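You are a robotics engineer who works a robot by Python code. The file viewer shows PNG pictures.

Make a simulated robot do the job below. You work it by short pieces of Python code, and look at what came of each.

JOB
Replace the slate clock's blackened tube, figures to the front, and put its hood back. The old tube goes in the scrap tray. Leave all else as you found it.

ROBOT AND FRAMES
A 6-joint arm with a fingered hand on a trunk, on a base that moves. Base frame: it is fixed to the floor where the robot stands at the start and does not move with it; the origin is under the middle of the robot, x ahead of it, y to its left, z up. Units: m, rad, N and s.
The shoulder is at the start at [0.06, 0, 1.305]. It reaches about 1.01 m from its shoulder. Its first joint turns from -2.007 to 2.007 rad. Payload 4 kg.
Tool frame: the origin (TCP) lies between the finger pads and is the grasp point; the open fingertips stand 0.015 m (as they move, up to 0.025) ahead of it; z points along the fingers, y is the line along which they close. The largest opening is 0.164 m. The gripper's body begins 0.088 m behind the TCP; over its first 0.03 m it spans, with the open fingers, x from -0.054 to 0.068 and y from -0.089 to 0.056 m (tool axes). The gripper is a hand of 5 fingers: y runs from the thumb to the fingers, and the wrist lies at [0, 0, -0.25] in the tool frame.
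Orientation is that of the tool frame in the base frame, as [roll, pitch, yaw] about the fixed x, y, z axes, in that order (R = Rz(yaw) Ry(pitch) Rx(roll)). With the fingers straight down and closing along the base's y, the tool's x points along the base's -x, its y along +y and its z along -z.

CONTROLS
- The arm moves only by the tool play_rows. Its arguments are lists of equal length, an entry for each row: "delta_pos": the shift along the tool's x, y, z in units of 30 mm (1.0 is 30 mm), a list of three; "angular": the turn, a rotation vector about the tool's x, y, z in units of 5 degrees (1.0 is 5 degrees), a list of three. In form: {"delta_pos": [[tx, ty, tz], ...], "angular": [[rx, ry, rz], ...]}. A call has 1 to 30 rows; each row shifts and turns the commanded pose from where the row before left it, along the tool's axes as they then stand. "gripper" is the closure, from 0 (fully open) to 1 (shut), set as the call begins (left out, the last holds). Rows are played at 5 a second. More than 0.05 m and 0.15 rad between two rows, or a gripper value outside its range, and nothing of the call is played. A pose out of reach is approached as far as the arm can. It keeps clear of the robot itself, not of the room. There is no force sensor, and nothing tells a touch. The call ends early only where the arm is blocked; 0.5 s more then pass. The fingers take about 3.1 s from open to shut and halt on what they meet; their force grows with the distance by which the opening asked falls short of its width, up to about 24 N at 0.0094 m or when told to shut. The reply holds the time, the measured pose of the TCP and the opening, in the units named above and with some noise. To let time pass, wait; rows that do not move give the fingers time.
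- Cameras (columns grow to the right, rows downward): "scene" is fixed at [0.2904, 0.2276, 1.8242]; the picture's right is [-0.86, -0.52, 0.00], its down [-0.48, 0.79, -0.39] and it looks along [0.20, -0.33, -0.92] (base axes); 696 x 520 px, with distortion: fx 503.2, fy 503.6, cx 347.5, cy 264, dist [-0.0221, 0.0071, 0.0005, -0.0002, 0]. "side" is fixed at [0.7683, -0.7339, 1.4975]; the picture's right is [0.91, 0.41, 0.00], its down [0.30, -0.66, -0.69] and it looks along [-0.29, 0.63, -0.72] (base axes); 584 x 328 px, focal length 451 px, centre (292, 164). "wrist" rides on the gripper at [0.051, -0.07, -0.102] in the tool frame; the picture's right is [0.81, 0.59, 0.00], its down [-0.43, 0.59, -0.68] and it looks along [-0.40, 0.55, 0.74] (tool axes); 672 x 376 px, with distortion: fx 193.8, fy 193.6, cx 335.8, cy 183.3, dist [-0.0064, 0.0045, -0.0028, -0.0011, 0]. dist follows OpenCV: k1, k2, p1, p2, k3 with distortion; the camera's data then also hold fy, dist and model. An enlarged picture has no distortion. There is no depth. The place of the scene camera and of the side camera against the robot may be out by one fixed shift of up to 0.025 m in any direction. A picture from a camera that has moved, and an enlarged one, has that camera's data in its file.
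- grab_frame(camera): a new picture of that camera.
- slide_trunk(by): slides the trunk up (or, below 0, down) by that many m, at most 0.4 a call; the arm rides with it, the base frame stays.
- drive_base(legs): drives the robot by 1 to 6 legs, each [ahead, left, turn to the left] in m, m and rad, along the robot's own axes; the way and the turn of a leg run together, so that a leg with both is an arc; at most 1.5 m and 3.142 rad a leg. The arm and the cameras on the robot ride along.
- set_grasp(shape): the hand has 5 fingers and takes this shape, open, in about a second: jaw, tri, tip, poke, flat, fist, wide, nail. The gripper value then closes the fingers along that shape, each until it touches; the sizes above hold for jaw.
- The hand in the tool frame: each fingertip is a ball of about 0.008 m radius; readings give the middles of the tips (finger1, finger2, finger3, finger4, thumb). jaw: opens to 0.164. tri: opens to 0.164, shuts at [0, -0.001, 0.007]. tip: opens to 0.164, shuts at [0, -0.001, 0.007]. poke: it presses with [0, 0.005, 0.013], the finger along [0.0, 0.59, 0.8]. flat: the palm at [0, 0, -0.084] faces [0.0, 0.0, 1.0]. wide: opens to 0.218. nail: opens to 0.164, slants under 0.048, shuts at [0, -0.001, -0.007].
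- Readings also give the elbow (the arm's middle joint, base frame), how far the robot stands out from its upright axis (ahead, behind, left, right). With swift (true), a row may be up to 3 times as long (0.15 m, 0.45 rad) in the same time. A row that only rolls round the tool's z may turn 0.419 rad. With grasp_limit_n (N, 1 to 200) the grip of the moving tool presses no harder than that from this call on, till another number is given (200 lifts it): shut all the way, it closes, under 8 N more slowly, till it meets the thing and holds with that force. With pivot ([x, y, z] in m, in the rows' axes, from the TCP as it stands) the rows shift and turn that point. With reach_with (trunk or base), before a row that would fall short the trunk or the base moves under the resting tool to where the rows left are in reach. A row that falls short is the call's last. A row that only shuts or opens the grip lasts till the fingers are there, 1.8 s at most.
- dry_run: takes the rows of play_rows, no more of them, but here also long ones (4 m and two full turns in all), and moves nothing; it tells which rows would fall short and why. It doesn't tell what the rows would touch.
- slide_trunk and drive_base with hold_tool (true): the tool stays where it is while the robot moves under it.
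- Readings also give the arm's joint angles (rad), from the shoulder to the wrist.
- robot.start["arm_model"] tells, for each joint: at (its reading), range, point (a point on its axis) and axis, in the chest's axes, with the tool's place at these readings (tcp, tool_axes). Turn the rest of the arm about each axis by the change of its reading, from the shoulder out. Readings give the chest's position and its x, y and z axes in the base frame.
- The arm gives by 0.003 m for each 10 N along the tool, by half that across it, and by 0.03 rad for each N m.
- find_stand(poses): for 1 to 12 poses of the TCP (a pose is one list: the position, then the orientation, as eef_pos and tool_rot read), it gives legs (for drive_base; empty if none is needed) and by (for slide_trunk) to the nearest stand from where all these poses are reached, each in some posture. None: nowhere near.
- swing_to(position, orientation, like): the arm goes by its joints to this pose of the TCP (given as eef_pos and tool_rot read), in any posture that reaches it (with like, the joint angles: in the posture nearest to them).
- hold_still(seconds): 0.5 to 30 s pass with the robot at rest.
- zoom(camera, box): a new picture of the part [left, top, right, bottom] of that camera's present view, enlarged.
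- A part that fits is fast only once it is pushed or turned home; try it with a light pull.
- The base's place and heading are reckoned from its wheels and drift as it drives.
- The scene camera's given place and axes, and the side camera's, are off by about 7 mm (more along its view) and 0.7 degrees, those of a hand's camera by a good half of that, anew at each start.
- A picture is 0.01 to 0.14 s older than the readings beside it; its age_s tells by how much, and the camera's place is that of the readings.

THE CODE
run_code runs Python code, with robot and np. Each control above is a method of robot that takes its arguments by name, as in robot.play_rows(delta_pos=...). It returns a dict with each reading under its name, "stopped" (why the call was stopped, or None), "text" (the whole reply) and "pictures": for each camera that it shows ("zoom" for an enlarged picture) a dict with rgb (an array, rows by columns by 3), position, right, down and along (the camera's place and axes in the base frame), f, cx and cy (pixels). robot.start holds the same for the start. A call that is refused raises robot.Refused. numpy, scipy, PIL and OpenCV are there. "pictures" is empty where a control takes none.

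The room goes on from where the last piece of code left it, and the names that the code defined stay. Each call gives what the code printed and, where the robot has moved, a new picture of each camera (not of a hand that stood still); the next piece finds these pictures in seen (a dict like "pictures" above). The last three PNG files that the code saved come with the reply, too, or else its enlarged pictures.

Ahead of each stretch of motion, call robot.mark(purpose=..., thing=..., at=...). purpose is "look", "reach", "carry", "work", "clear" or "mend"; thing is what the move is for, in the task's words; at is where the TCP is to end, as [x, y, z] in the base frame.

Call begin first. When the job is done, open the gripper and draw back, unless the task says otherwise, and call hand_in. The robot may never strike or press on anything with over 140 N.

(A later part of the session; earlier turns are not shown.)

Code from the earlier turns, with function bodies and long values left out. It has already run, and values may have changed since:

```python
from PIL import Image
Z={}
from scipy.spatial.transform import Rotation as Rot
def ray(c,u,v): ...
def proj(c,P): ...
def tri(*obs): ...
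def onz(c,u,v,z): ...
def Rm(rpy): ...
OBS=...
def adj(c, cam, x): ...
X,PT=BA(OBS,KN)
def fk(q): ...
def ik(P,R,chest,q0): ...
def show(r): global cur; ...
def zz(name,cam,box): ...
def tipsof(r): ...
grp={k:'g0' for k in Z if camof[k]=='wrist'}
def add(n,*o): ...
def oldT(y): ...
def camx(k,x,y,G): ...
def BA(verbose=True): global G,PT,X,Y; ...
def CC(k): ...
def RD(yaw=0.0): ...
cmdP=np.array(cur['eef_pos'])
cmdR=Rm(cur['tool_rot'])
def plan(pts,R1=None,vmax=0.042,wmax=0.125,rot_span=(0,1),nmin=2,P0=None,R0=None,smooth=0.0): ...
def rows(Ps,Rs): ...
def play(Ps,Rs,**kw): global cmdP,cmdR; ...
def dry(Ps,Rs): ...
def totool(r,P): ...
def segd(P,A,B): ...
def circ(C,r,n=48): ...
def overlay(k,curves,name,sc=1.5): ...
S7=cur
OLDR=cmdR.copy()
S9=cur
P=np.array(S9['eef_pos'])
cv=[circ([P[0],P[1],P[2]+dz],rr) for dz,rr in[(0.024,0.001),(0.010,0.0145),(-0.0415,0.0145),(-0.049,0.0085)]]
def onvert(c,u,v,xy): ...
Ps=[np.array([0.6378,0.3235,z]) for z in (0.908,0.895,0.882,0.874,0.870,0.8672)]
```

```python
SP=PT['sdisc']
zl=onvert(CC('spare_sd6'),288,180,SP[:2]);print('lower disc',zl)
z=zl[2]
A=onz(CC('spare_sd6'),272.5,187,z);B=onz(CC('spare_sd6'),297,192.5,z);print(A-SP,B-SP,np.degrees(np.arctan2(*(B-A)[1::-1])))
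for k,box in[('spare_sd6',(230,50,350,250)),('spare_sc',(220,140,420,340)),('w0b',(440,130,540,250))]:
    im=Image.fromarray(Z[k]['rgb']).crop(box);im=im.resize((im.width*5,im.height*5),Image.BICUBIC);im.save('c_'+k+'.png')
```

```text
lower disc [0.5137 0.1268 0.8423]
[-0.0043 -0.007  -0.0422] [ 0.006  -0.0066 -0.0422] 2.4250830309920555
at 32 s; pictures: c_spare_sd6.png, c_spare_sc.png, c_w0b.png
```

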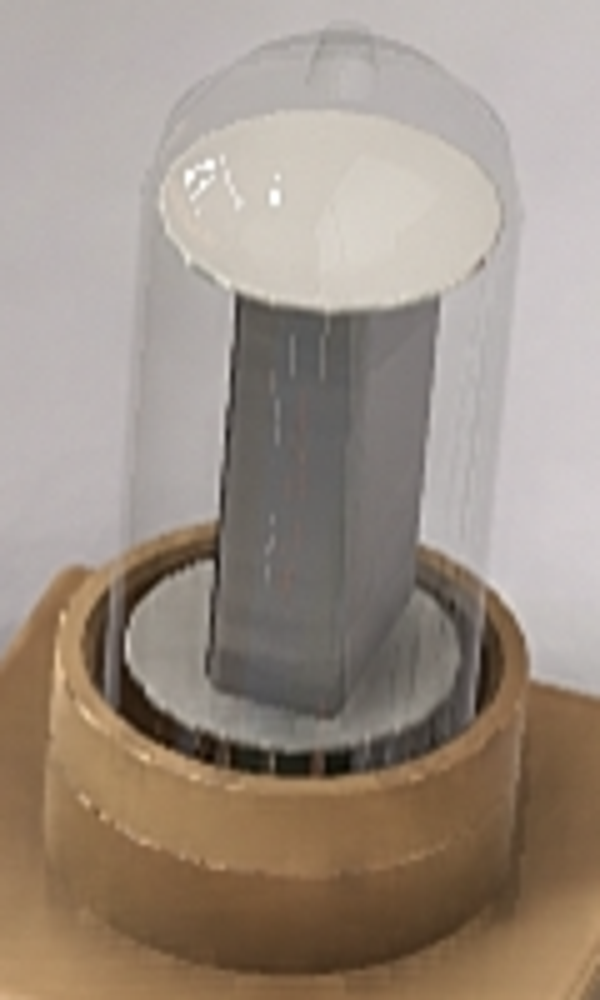

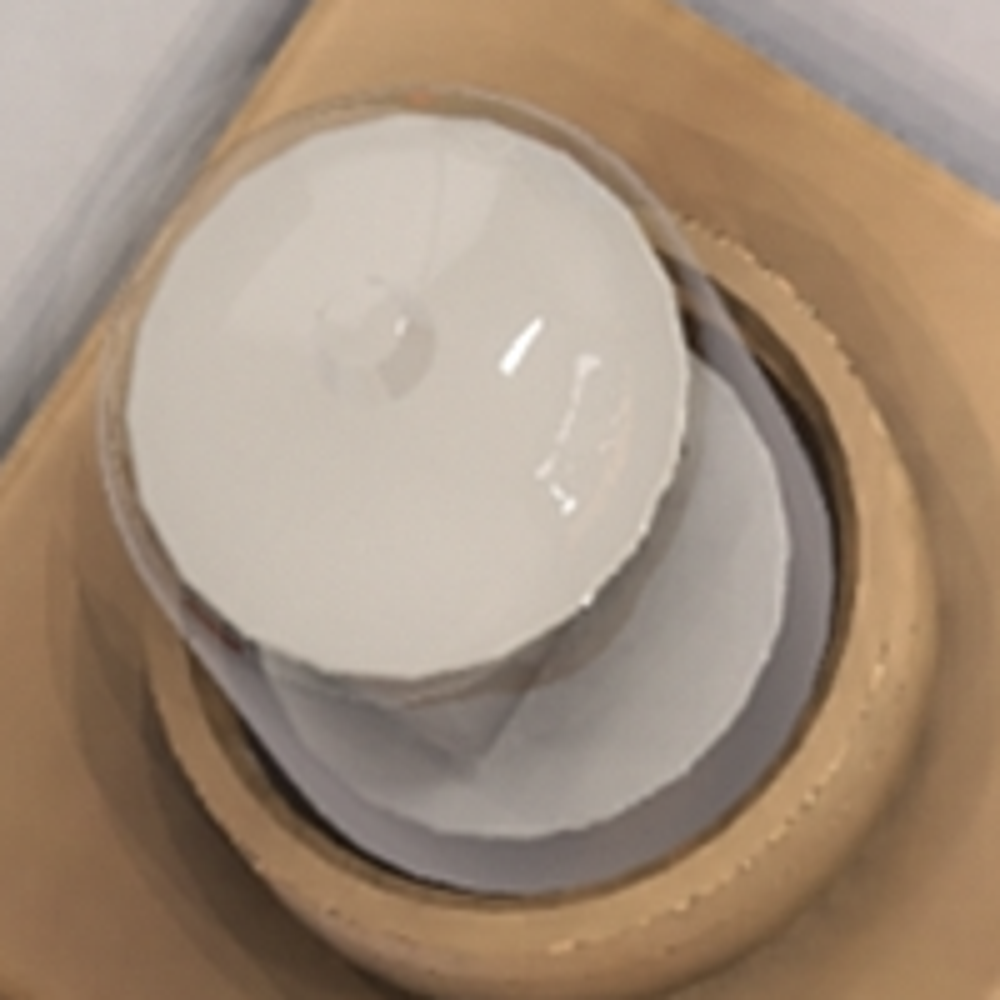

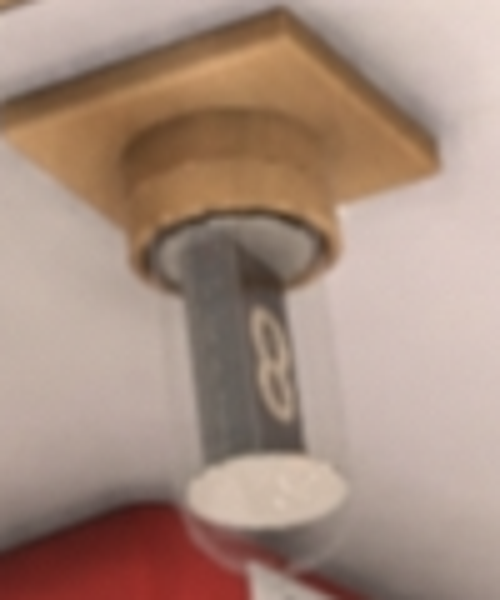

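```python
def ang(A,B): return np.degrees(np.arctan2(*(B-A)[1::-1]))
c=CC('spare_sd6');A,B,C=[onz(c,u-.4,v-.4,z) for u,v in[(271.6,187),(297.6,193.4),(313.6,165)]];print(A-SP,B-SP,C-SP,ang(A,B),ang(B,C)-90)
c=CC('spare_sc');D,E,F=[onz(c,u-.4,v-.4,z) for u,v in[(315.6,295),(329,274),(296,282.4)]];print(D-SP,ang(E,D)-90,ang(D,F))
def boxcv(C,yaw,a=0.005,b=0.008,z0=0,z1=0.0425):
    R=Rot.from_rotvec([0,0,yaw]).as_matrix();q=[np.array(C)+R@[sx*a,sy*b,0] for sx,sy in[(-1,-1),(1,-1),(1,1),(-1,1),(-1,-1)]]
    return [np.array(q)+[0,0,z0]]+[np.array([p+[0,0,z0],p+[0,0,z1]]) for p in q[:4]]+[circ(np.array(C)+[0,0,z1],0.0128)]
yaw=np.radians(5)
for k in['w9b','spare_sd6']: overlay(k,boxcv([SP[0],SP[1],z],yaw),'o_'+k,2)
overlay('c9_sd',sum([boxcv([PT[n][0],PT[n][1],PT[n][2]-0.0425],-0.004) for n in('disc2','disc4')],[]),'o_c9',2)
```

```text
[-0.0048 -0.007  -0.0422] [ 0.0062 -0.0069 -0.0422] [ 0.0055  0.0139 -0.0422] 0.5417858718833356 1.7320441267987405
[-0.0036  0.0098 -0.0422] 0.6183007347822382 -0.32279940196258683
at 32 s; pictures: o_w9b.png, o_spare_sd6.png, o_c9.png
```

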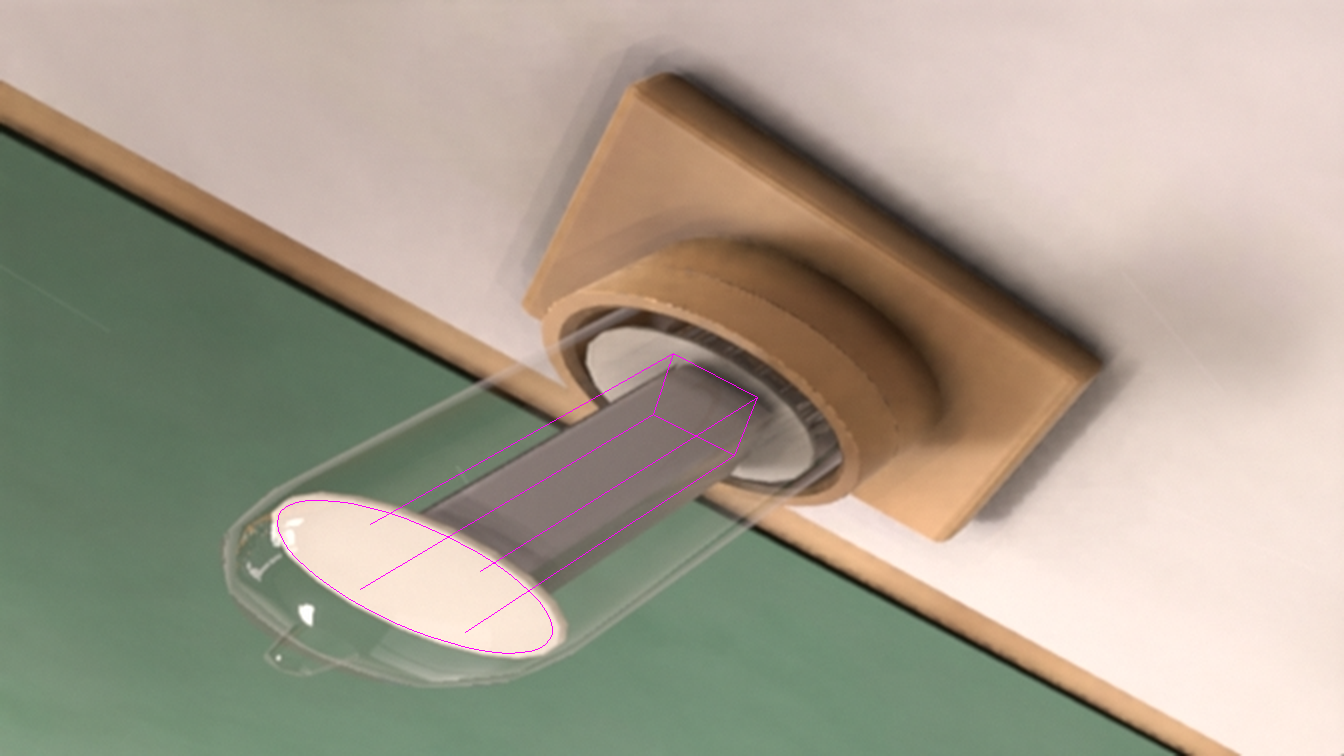

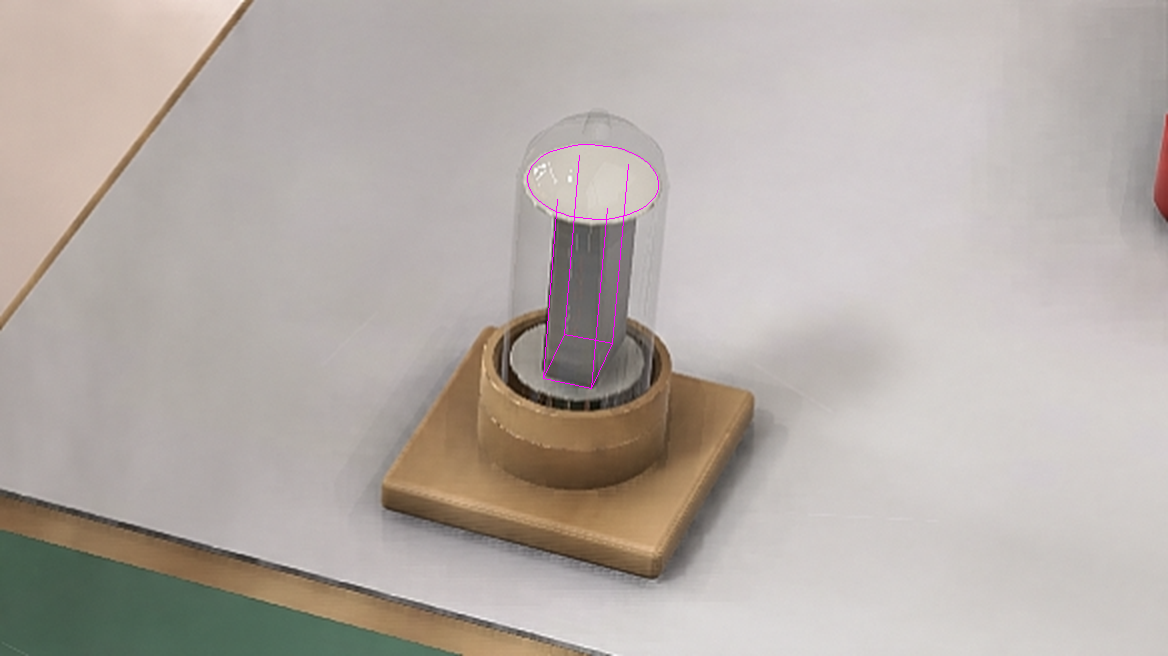

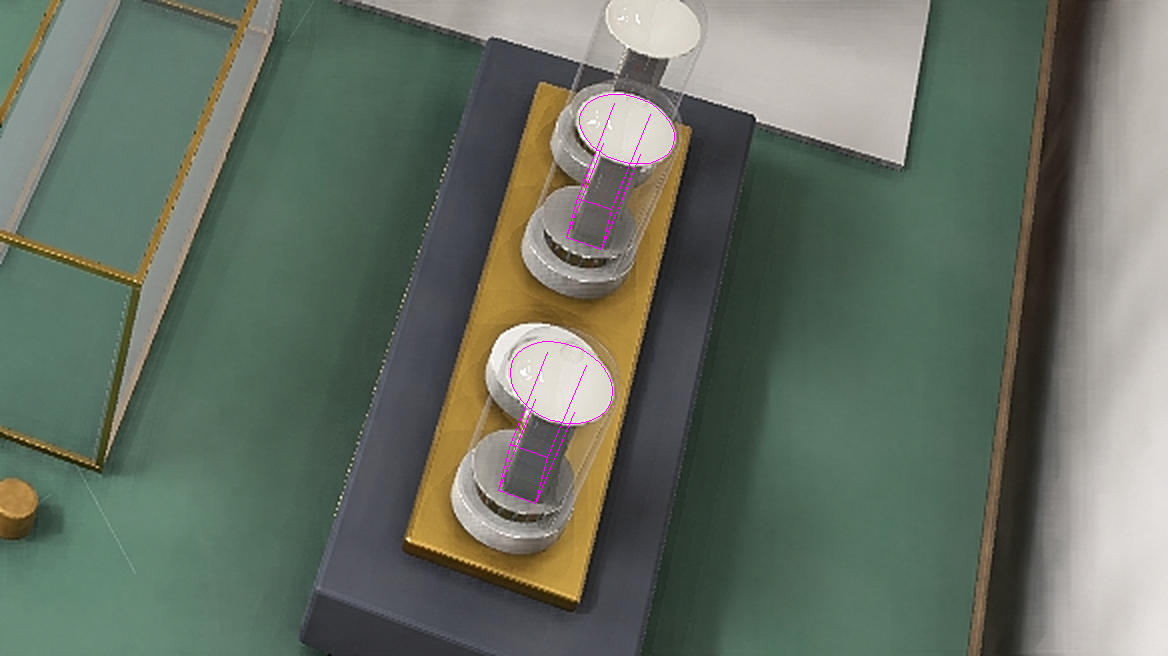

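```python
robot.mark(purpose='clear',thing='the old tube',at=[0.638,0.3235,0.92])
r=play([cmdP],[cmdR],gripper=0.66)
robot.mark(purpose='reach',thing='the spare tube',at=[0.514,0.127,0.875])
Ps,Rs=plan([[0.6375,0.323,0.912],[0.605,0.275,0.955],[0.53,0.15,0.955],[0.5135,0.1275,0.925]],RD(0.004),vmax=0.04)
r=play(Ps,Rs)
S11=cur
zz('w11a','wrist',[230,60,470,250]);grp['w11a']='g11'
zz('h11_sd','side',[300,10,460,110])
zz('h11_sc','scene',[110,320,350,500])
```

```text
t 33.7 stopped None pos [0.6394, 0.3229, 0.8663] rot [3.138, 0.005, 1.565] gap 0.055
 tips [[0.1112, -0.0351, -0.0092], [0.0214, 0.0286, 0.0062], [-0.0212, 0.0287, 0.0074], [-0.1101, -0.0344, -0.0082], [-0.0005, -0.0343, 0.0074]]
 q [-0.798, 1.185, 0.0, 1.253, -0.007, 0.702, 0.812] base [0.1366, -0.1285, -0.002] chest [0.1387, -0.1282, 1.3031]
 cmd [0.6378 0.3235 0.8672] meas-cmd [ 0.0016 -0.0006 -0.0009] rot err [-0.005  -0.0036 -0.0018]
t 36.3 stopped None pos [0.5147, 0.1265, 0.9253] rot [3.14, 0.002, 1.571] gap 0.0551
 tips [[0.1119, -0.0365, -0.0108], [0.0214, 0.0286, 0.0062], [-0.0212, 0.0287, 0.0074], [-0.1132, -0.0353, -0.0114], [-0.0005, -0.0343, 0.0074]]
 q [-0.679, 0.693, 0.0, 2.161, -0.005, 0.288, 0.684] base [0.1366, -0.1285, -0.002] chest [0.1364, -0.1294, 1.3057]
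 cmd [0.5135 0.1275 0.925 ] meas-cmd [ 0.0012 -0.001   0.0003] rot err [-0.002  -0.0016 -0.0038]
at 36 s; pictures: scene, wrist, side, 086_zoom.png, 087_zoom.png, 088_zoom.png
```

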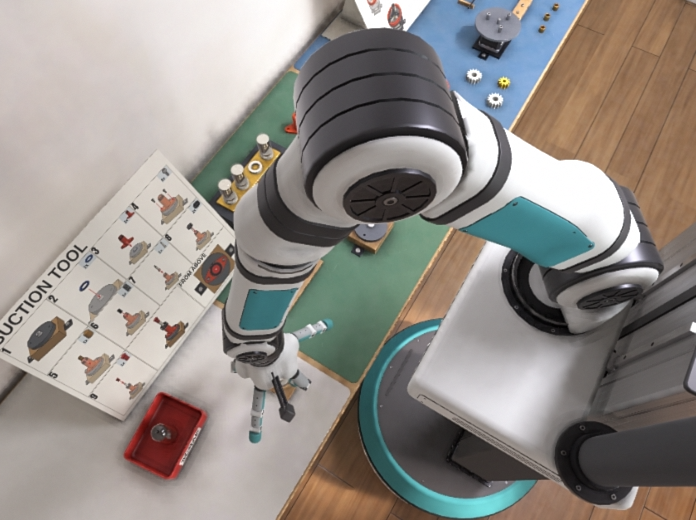

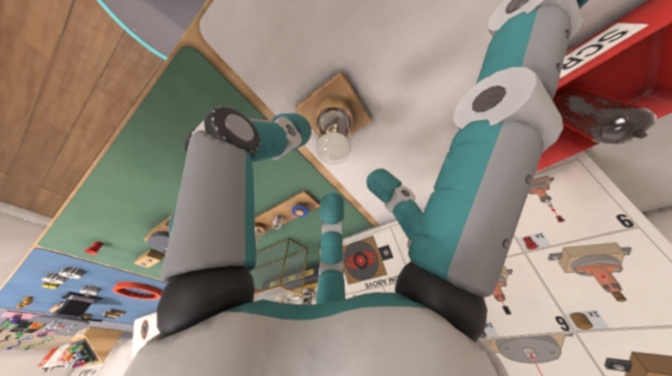

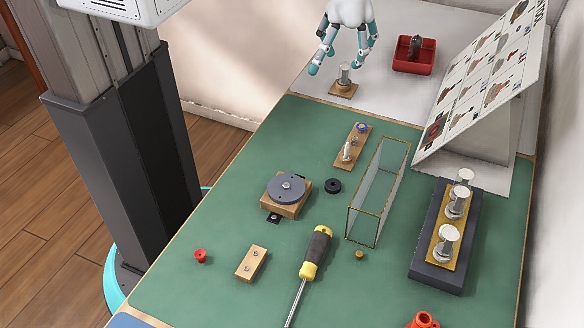

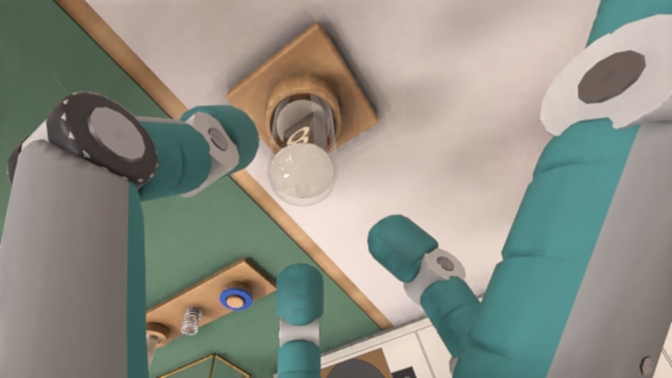

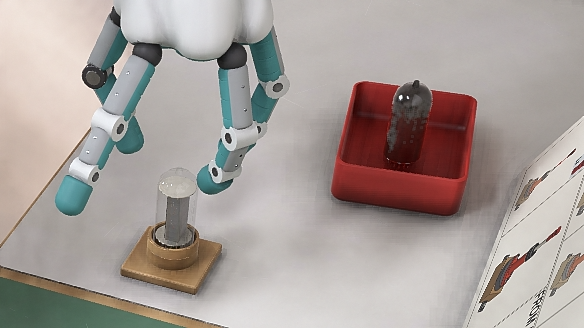

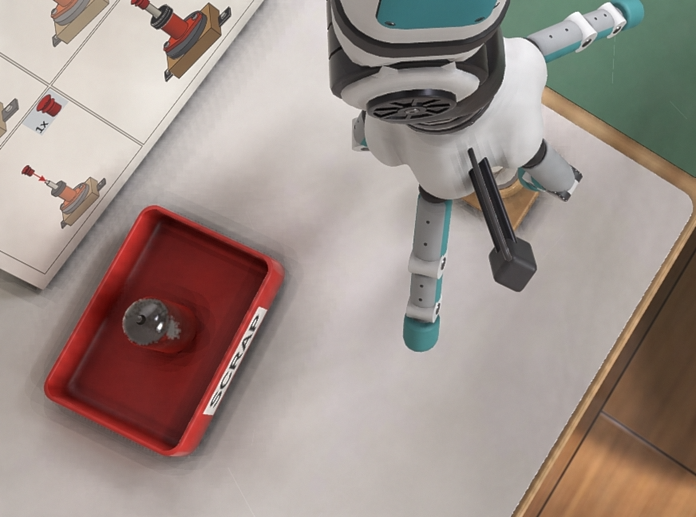

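```python
print(proj(CC('w11a'),PT['sdisc']),onz(CC('w11a'),303,171,PT['sdisc'][2]),totool(S11,onz(CC('w11a'),303,171,PT['sdisc'][2])))
add('sdisc',('w11a',303,171));add('blue',('w11a',235,302))
BA(False)
for n in ['tip3','sdisc','stip','blue']: print(n,PT[n],[np.round(proj(CC(k),PT[n])[0]-[u,v],1).tolist() for k,u,v in OBS[n]])
print(G['g11'])
```

```text
[[302.7189 170.8685]] [0.5141 0.1269 0.8845] [ 0.0005 -0.0007  0.0408]
tip3 [ 0.8297 -0.232   0.9285] [[0.7, 0.2], [-0.9, -0.2], [0.2, -0.5], [-0.3, 1.4], [1.0, 0.7]]
sdisc [0.514  0.1269 0.8845] [[1.5, 0.7], [-0.9, -0.8], [-0.4, -1.1], [0.9, 1.0], [0.7, -1.0], [-0.3, -0.0]]
stip [0.5143 0.1265 0.9003] [[-1.7, -1.0], [-0.3, 0.3], [-0.4, -1.3]]
blue [ 0.6039 -0.0039  0.8369] [[-0.4, -0.1], [0.0, 0.4], [0.1, -0.6], [-2.0, 0.0], [0.7, 0.1]]
[ 0.      0.     -0.      0.0001 -0.0001  0.0005]
at 36 s; pictures: none, as the robot has not moved
```

```python
robot.mark(purpose='reach',thing='the spare tube',at=[0.514,0.127,0.875])
Ps,Rs=plan([[0.5134,0.1275,0.8752]],vmax=0.016)
r=play(Ps,Rs,gripper=0.73)
r=play([cmdP],[cmdR],gripper=1.0,grasp_limit_n=16)
S12=cur
zz('w12a','wrist',[230,60,470,250]);grp['w12a']='g12'
zz('h12_sd','side',[296,47,393,107])
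```

```text
t 37.8 stopped None pos [0.5149, 0.1269, 0.8743] rot [-3.142, 0.004, 1.571] gap 0.0445
 tips [[0.1118, -0.0361, -0.0105], [0.0181, 0.0249, 0.0063], [-0.0178, 0.0246, 0.0065], [-0.1132, -0.0353, -0.0114], [-0.0004, -0.0301, 0.0064]]
 q [-0.681, 0.834, 0.0, 2.1, -0.009, 0.208, 0.689] base [0.1366, -0.1285, -0.002] chest [0.1365, -0.1294, 1.3057]
 cmd [0.5134 0.1275 0.8752] meas-cmd [ 0.0015 -0.0006 -0.0009] rot err [-0.004  -0.0004 -0.0038]
t 39.1 stopped None pos [0.5148, 0.1269, 0.8743] rot [3.14, 0.004, 1.571] gap 0.0257
 tips [[0.1077, -0.0352, -0.0058], [0.0129, 0.0169, 0.0058], [-0.0114, 0.0159, 0.0066], [-0.1111, -0.0355, -0.008], [0.0001, -0.0196, 0.0064]]
 q [-0.681, 0.834, 0.0, 2.1, -0.009, 0.208, 0.689] base [0.1366, -0.1285, -0.002] chest [0.1365, -0.1294, 1.3057]
 cmd [0.5134 0.1275 0.8752] meas-cmd [ 0.0014 -0.0006 -0.0009] rot err [-0.004  -0.0016 -0.0038]
at 39 s; pictures: scene, wrist, side, 092_zoom.png, 093_zoom.png
```

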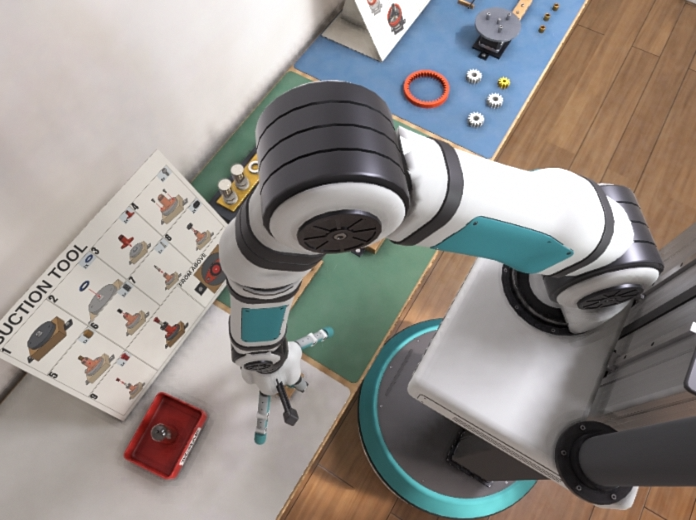

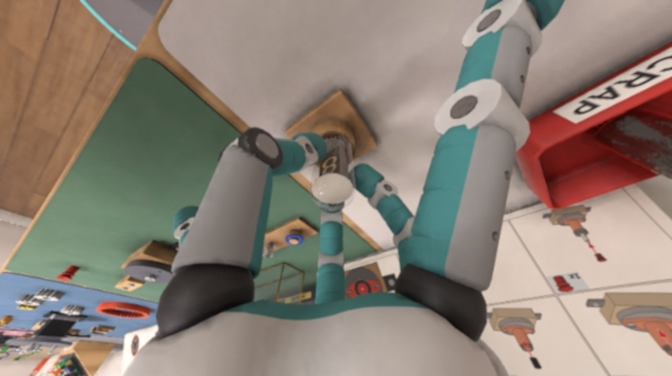

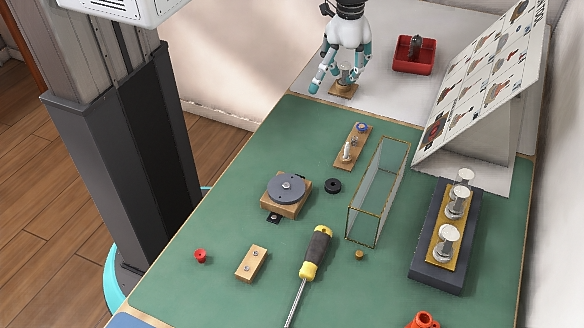

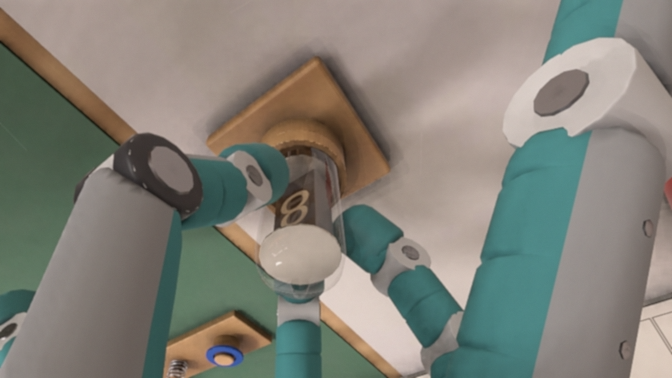

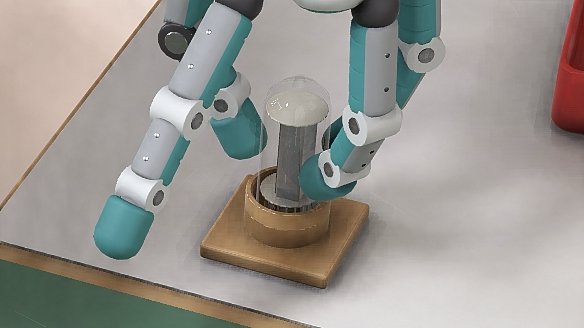

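```python
robot.mark(purpose='carry',thing='the new tube',at=[0.8295,-0.2322,0.905])
P1=[cmdP+[0,0,d] for d in (0.004,0.012,0.026)]
Ps,Rs=plan([[0.516,0.122,0.94],[0.555,0.035,0.992],[0.665,-0.175,1.005],[0.78,-0.228,0.998],[0.8275,-0.2313,0.965],[0.8290,-0.2313,0.922]],OLDR,P0=P1[-1],R0=cmdR,vmax=0.042)
r=play(P1+Ps,[cmdR]*3+Rs)
S13=cur
zz('w13a','wrist',[230,60,470,250]);grp['w13a']='g13'
zz('h13_sd','side',[400,165,510,275])
zz('h13_sc','scene',[200,110,316,210])
```

```text
t 44.5 stopped None pos [0.8277, -0.2318, 0.9231] rot [3.138, 0.003, 1.562] gap 0.0259
 tips [[0.0891, -0.029, 0.005], [0.0129, 0.0169, 0.0058], [-0.0114, 0.0159, 0.0066], [-0.0895, -0.0288, 0.0048], [-0.0002, -0.0191, 0.0063]]
 q [0.159, 1.077, 0.0, 1.297, -0.003, 0.761, -0.147] base [0.1366, -0.1285, -0.002] chest [0.1381, -0.1322, 1.3049]
 cmd [ 0.829  -0.2313  0.922 ] meas-cmd [-0.0013 -0.0005  0.0011] rot err [-0.003  -0.0036 -0.0048]
at 45 s; pictures: scene, wrist, side, 096_zoom.png, 097_zoom.png, 098_zoom.png
```

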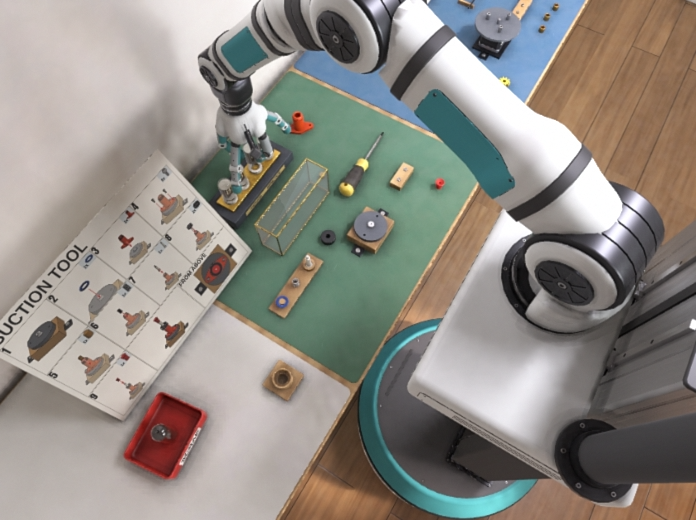

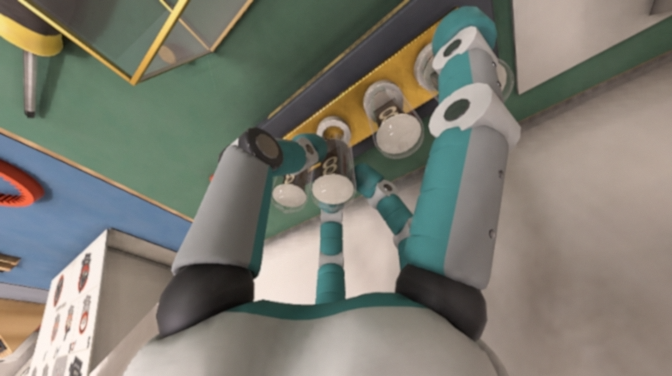

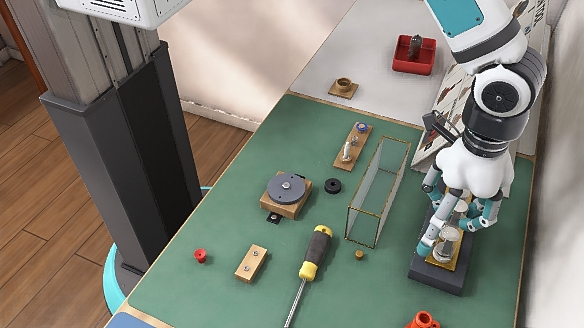

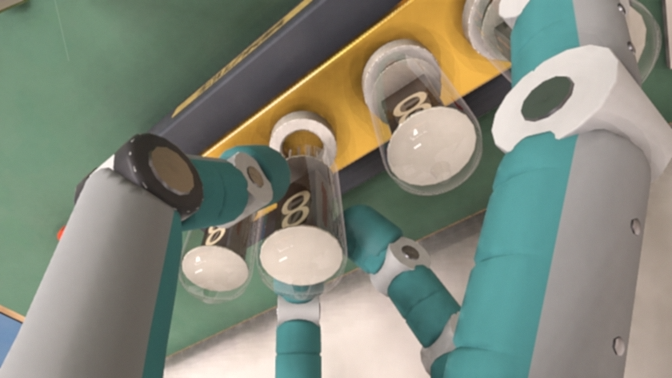

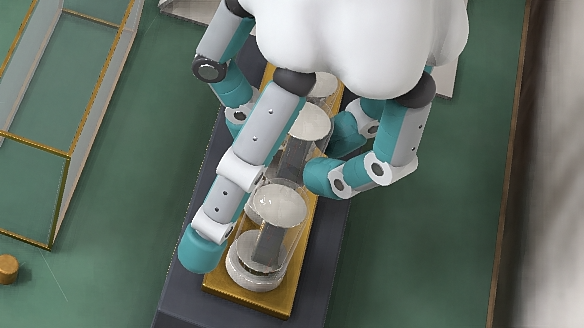

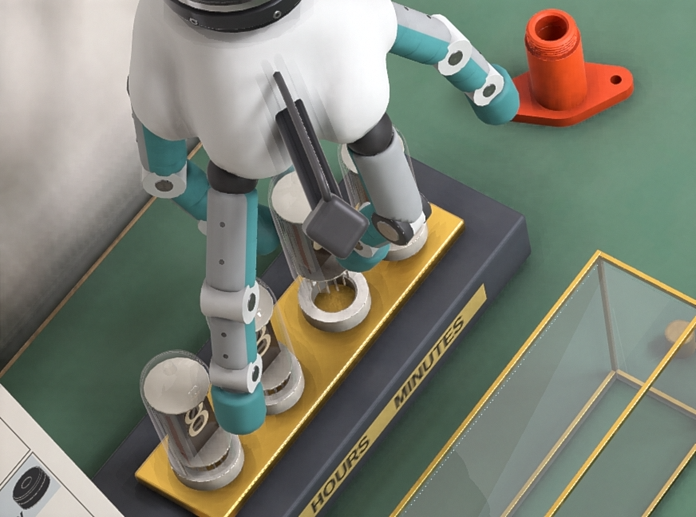

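```python
zz('w13b','wrist',[278,110,390,215]);grp['w13b']='g13'
zz('h13b_sd','side',[420,185,490,239])
add('disc2',('w13a',430,146));add('disc4',('w13a',215,268))
BA(False);print(G['g13'],PT['tip3'],PT['disc2'],PT['disc4'])
P=np.array([0.8297,-0.2321])
top=tri((CC('w13a'),300.5,256),(CC('h13_sd'),309,121));print('held disc',top)
zt=top[0][2]
cv=[circ([*P,0.8635],0.015),circ([*P,0.8635],0.0095),circ([*P,zt],0.0128),circ([*P,zt-0.0425],0.012),circ([*P,zt-0.0515],0.0145),circ([*P,zt-0.058],0.008)]
overlay('w13b',cv,'o1',2);overlay('h13b_sd',cv,'o2',2)
overlay('h13_sc',cv,'o3',4);Image.open('o3.png').crop((900,600,1800,1450)).save('o3.png')
```

```text
[ 0.0012 -0.0009  0.0004 -0.0005 -0.0008 -0.0003] [ 0.8296 -0.232   0.9285] [ 0.8296 -0.1822  0.9145] [ 0.8294 -0.276   0.9142]
held disc (array([ 0.8304, -0.2318,  0.9333]), [0.0009, 0.0009])
at 45 s; pictures: o1.png, o2.png, o3.png
```

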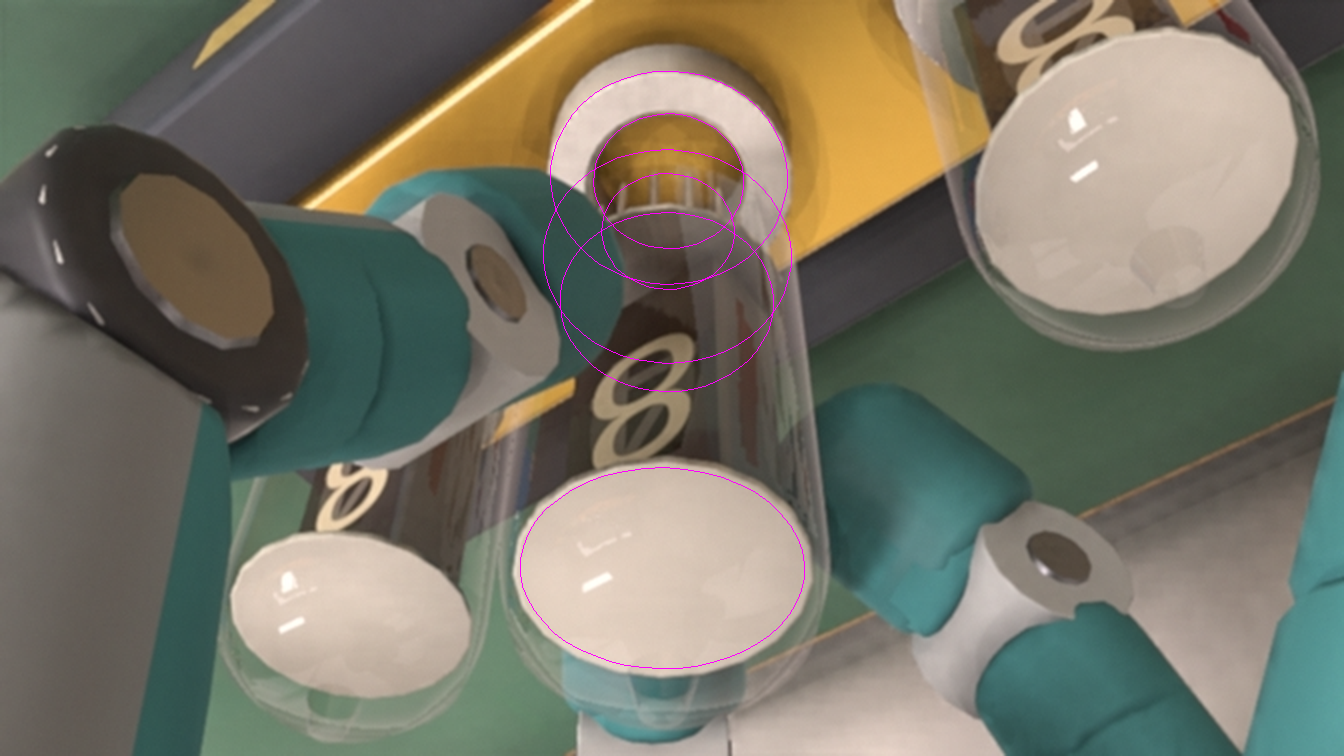

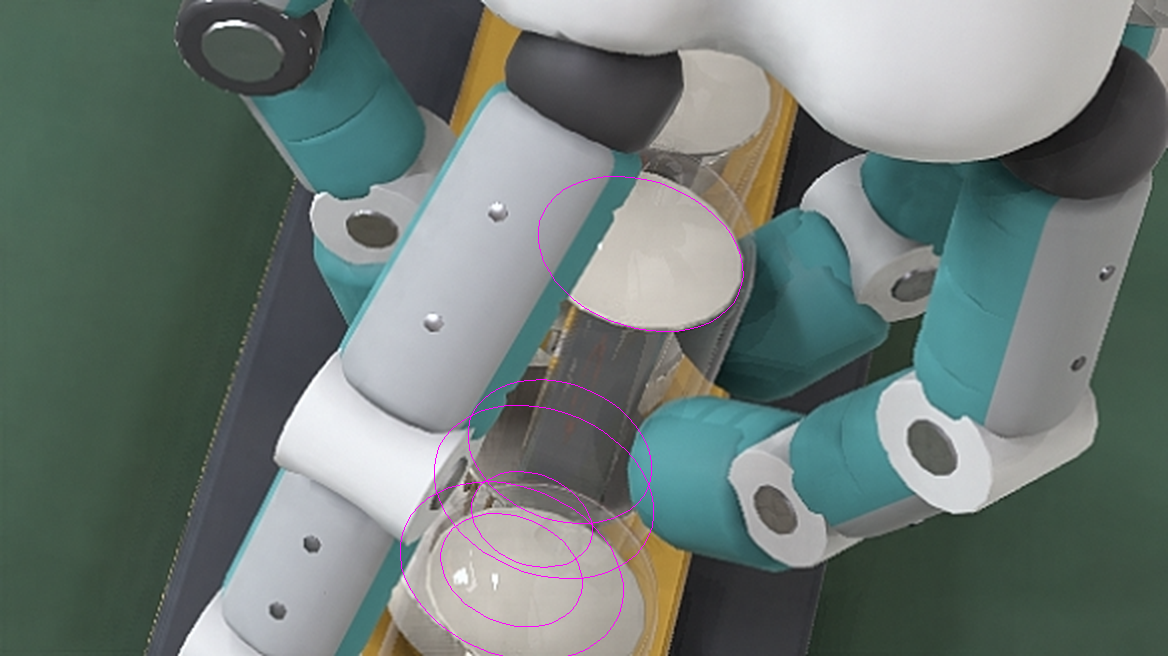

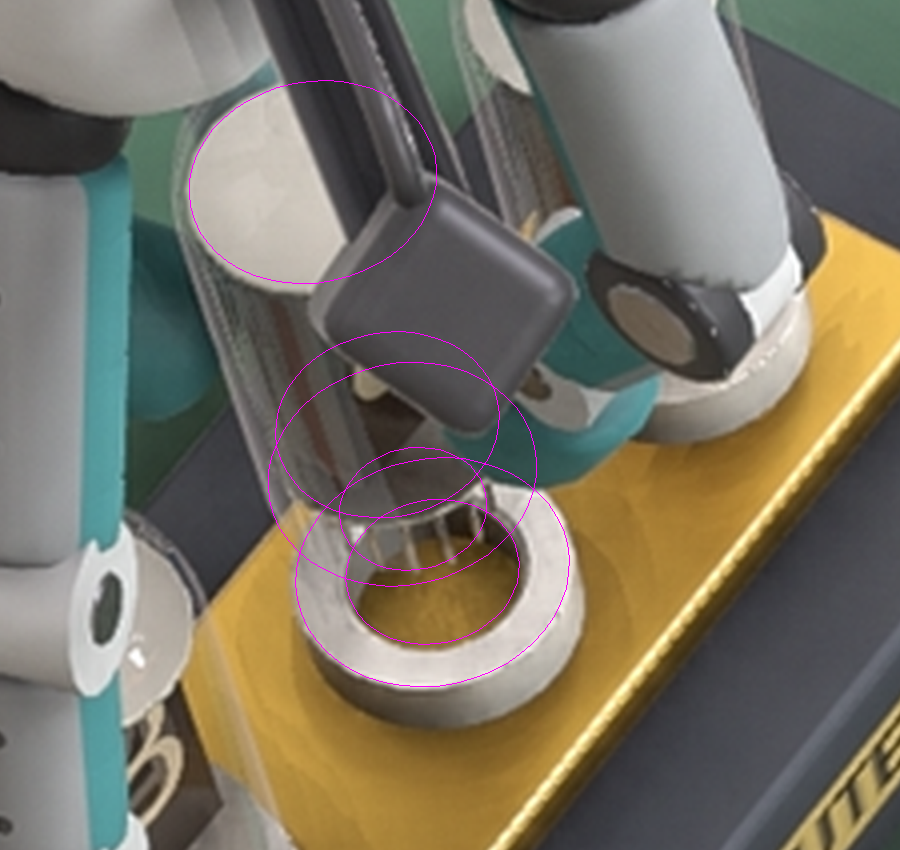

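```python
robot.mark(purpose='work',thing='the new tube',at=[0.8295,-0.2322,0.902])
Ps=[np.array([0.8288,-0.2313,z]) for z in (0.918,0.914,0.911,0.9085,0.906,0.904,0.9025,0.901)]
r=play(Ps,[cmdR]*len(Ps))
S14=cur
zz('w14a','wrist',[230,60,470,250]);grp['w14a']='g14'
zz('h14_sd','side',[420,185,490,239])
zz('h14_sc','scene',[200,110,316,210])
```

```text
t 46.4 stopped None pos [0.8291, -0.2328, 0.9031] rot [3.138, 0.003, 1.562] gap 0.026
 tips [[0.0891, -0.029, 0.005], [0.0117, 0.0172, 0.0057], [-0.0114, 0.0159, 0.0066], [-0.0895, -0.0288, 0.0048], [-0.0002, -0.0191, 0.0063]]
 q [0.159, 1.122, 0.0, 1.269, -0.003, 0.745, -0.147] base [0.1366, -0.1285, -0.002] chest [0.1381, -0.1314, 1.3051]
 cmd [ 0.8288 -0.2313  0.901 ] meas-cmd [ 0.0003 -0.0015  0.0021] rot err [-0.003  -0.0036 -0.0048]
at 46 s; pictures: scene, wrist, side, 103_zoom.png, 104_zoom.png, 105_zoom.png
```

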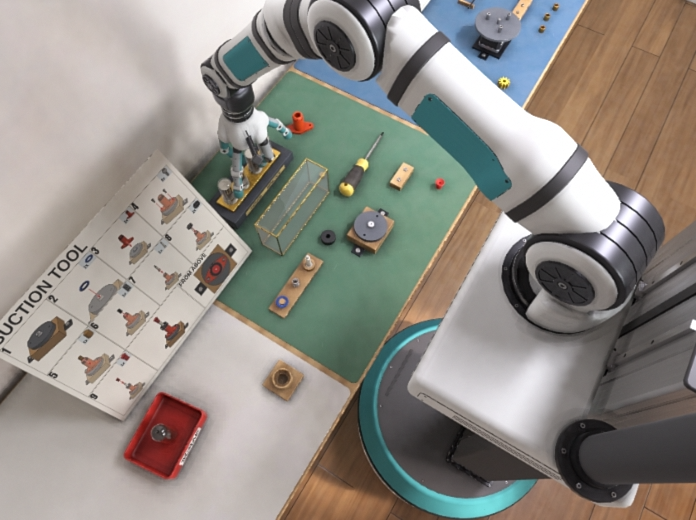

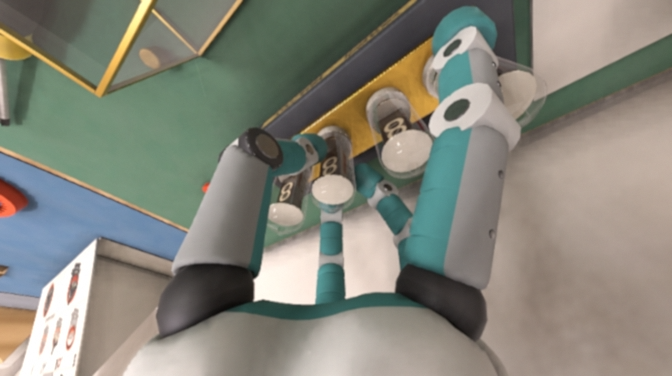

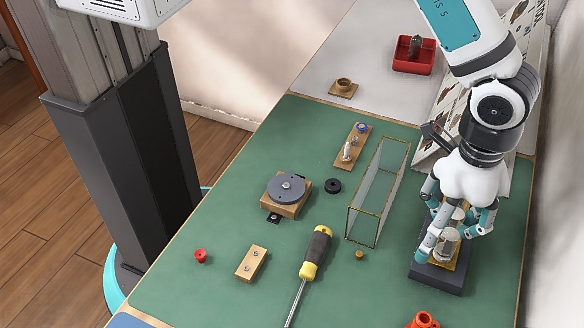

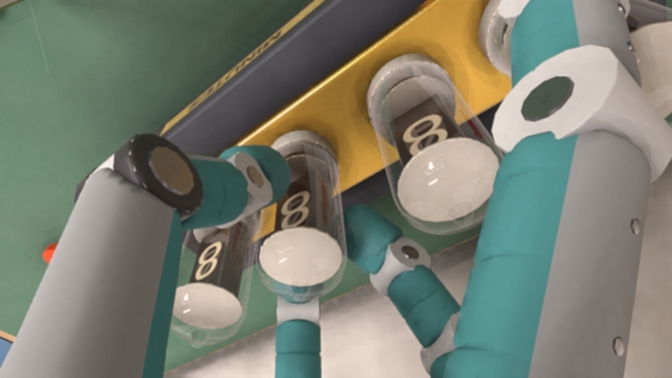

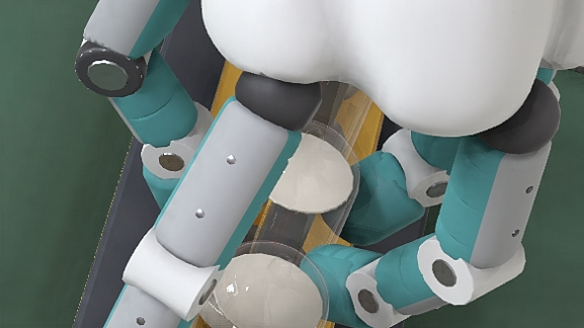

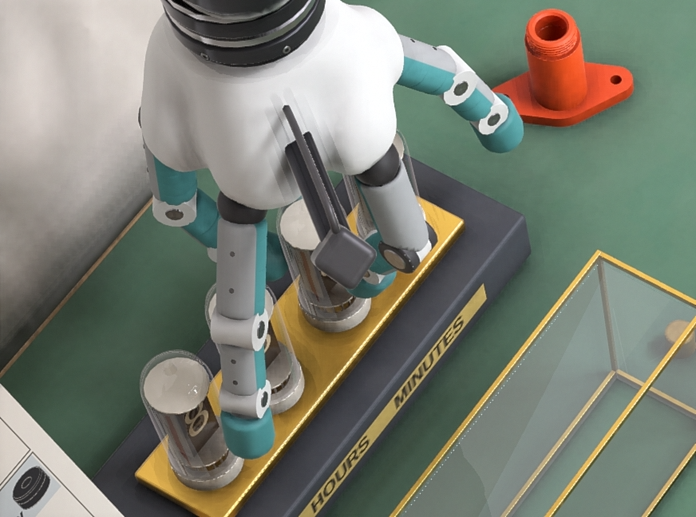

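```python
zz('w14b','wrist',[255,120,440,240]);grp['w14b']='g14'
add('disc2',('w14a',448,179.5));add('disc4',('w14a',207,305.5))
BA(False);print(G['g14'])
print(tri((CC('w14a'),301,258.5),(CC('h14_sd'),302,175)),onvert(CC('w14a'),301,258.5,P),onvert(CC('w14a'),448,179.5,PT['disc2'][:2]),onvert(CC('w14a'),207,305.5,PT['disc4'][:2]))
cv=[circ([*P,0.9144],0.013),circ(PT['disc2'],0.013),circ(PT['disc4'],0.013),circ([*P,0.9144-0.0425],0.012),circ(PT['disc2']-[0,0,0.0425],0.012),circ([*P,0.8635],0.015),circ([*PT['disc2'][:2],0.8635],0.015)]
overlay('w14b',cv,'o1',2);overlay('h14_sd',cv,'o2',2)
overlay('h14_sc',cv,'o3',4);Image.open('o3.png').crop((700,700,1800,1750)).save('o3.png')
```

```text
[ 0.0007  0.0004  0.      0.0007 -0.0004  0.    ]
(array([ 0.8302, -0.2332,  0.9142]), [0.0001, 0.0001]) [ 0.8294 -0.2324  0.9154] [ 0.8296 -0.1823  0.9141] [ 0.8293 -0.2761  0.9145]
at 46 s; pictures: o1.png, o2.png, o3.png
```

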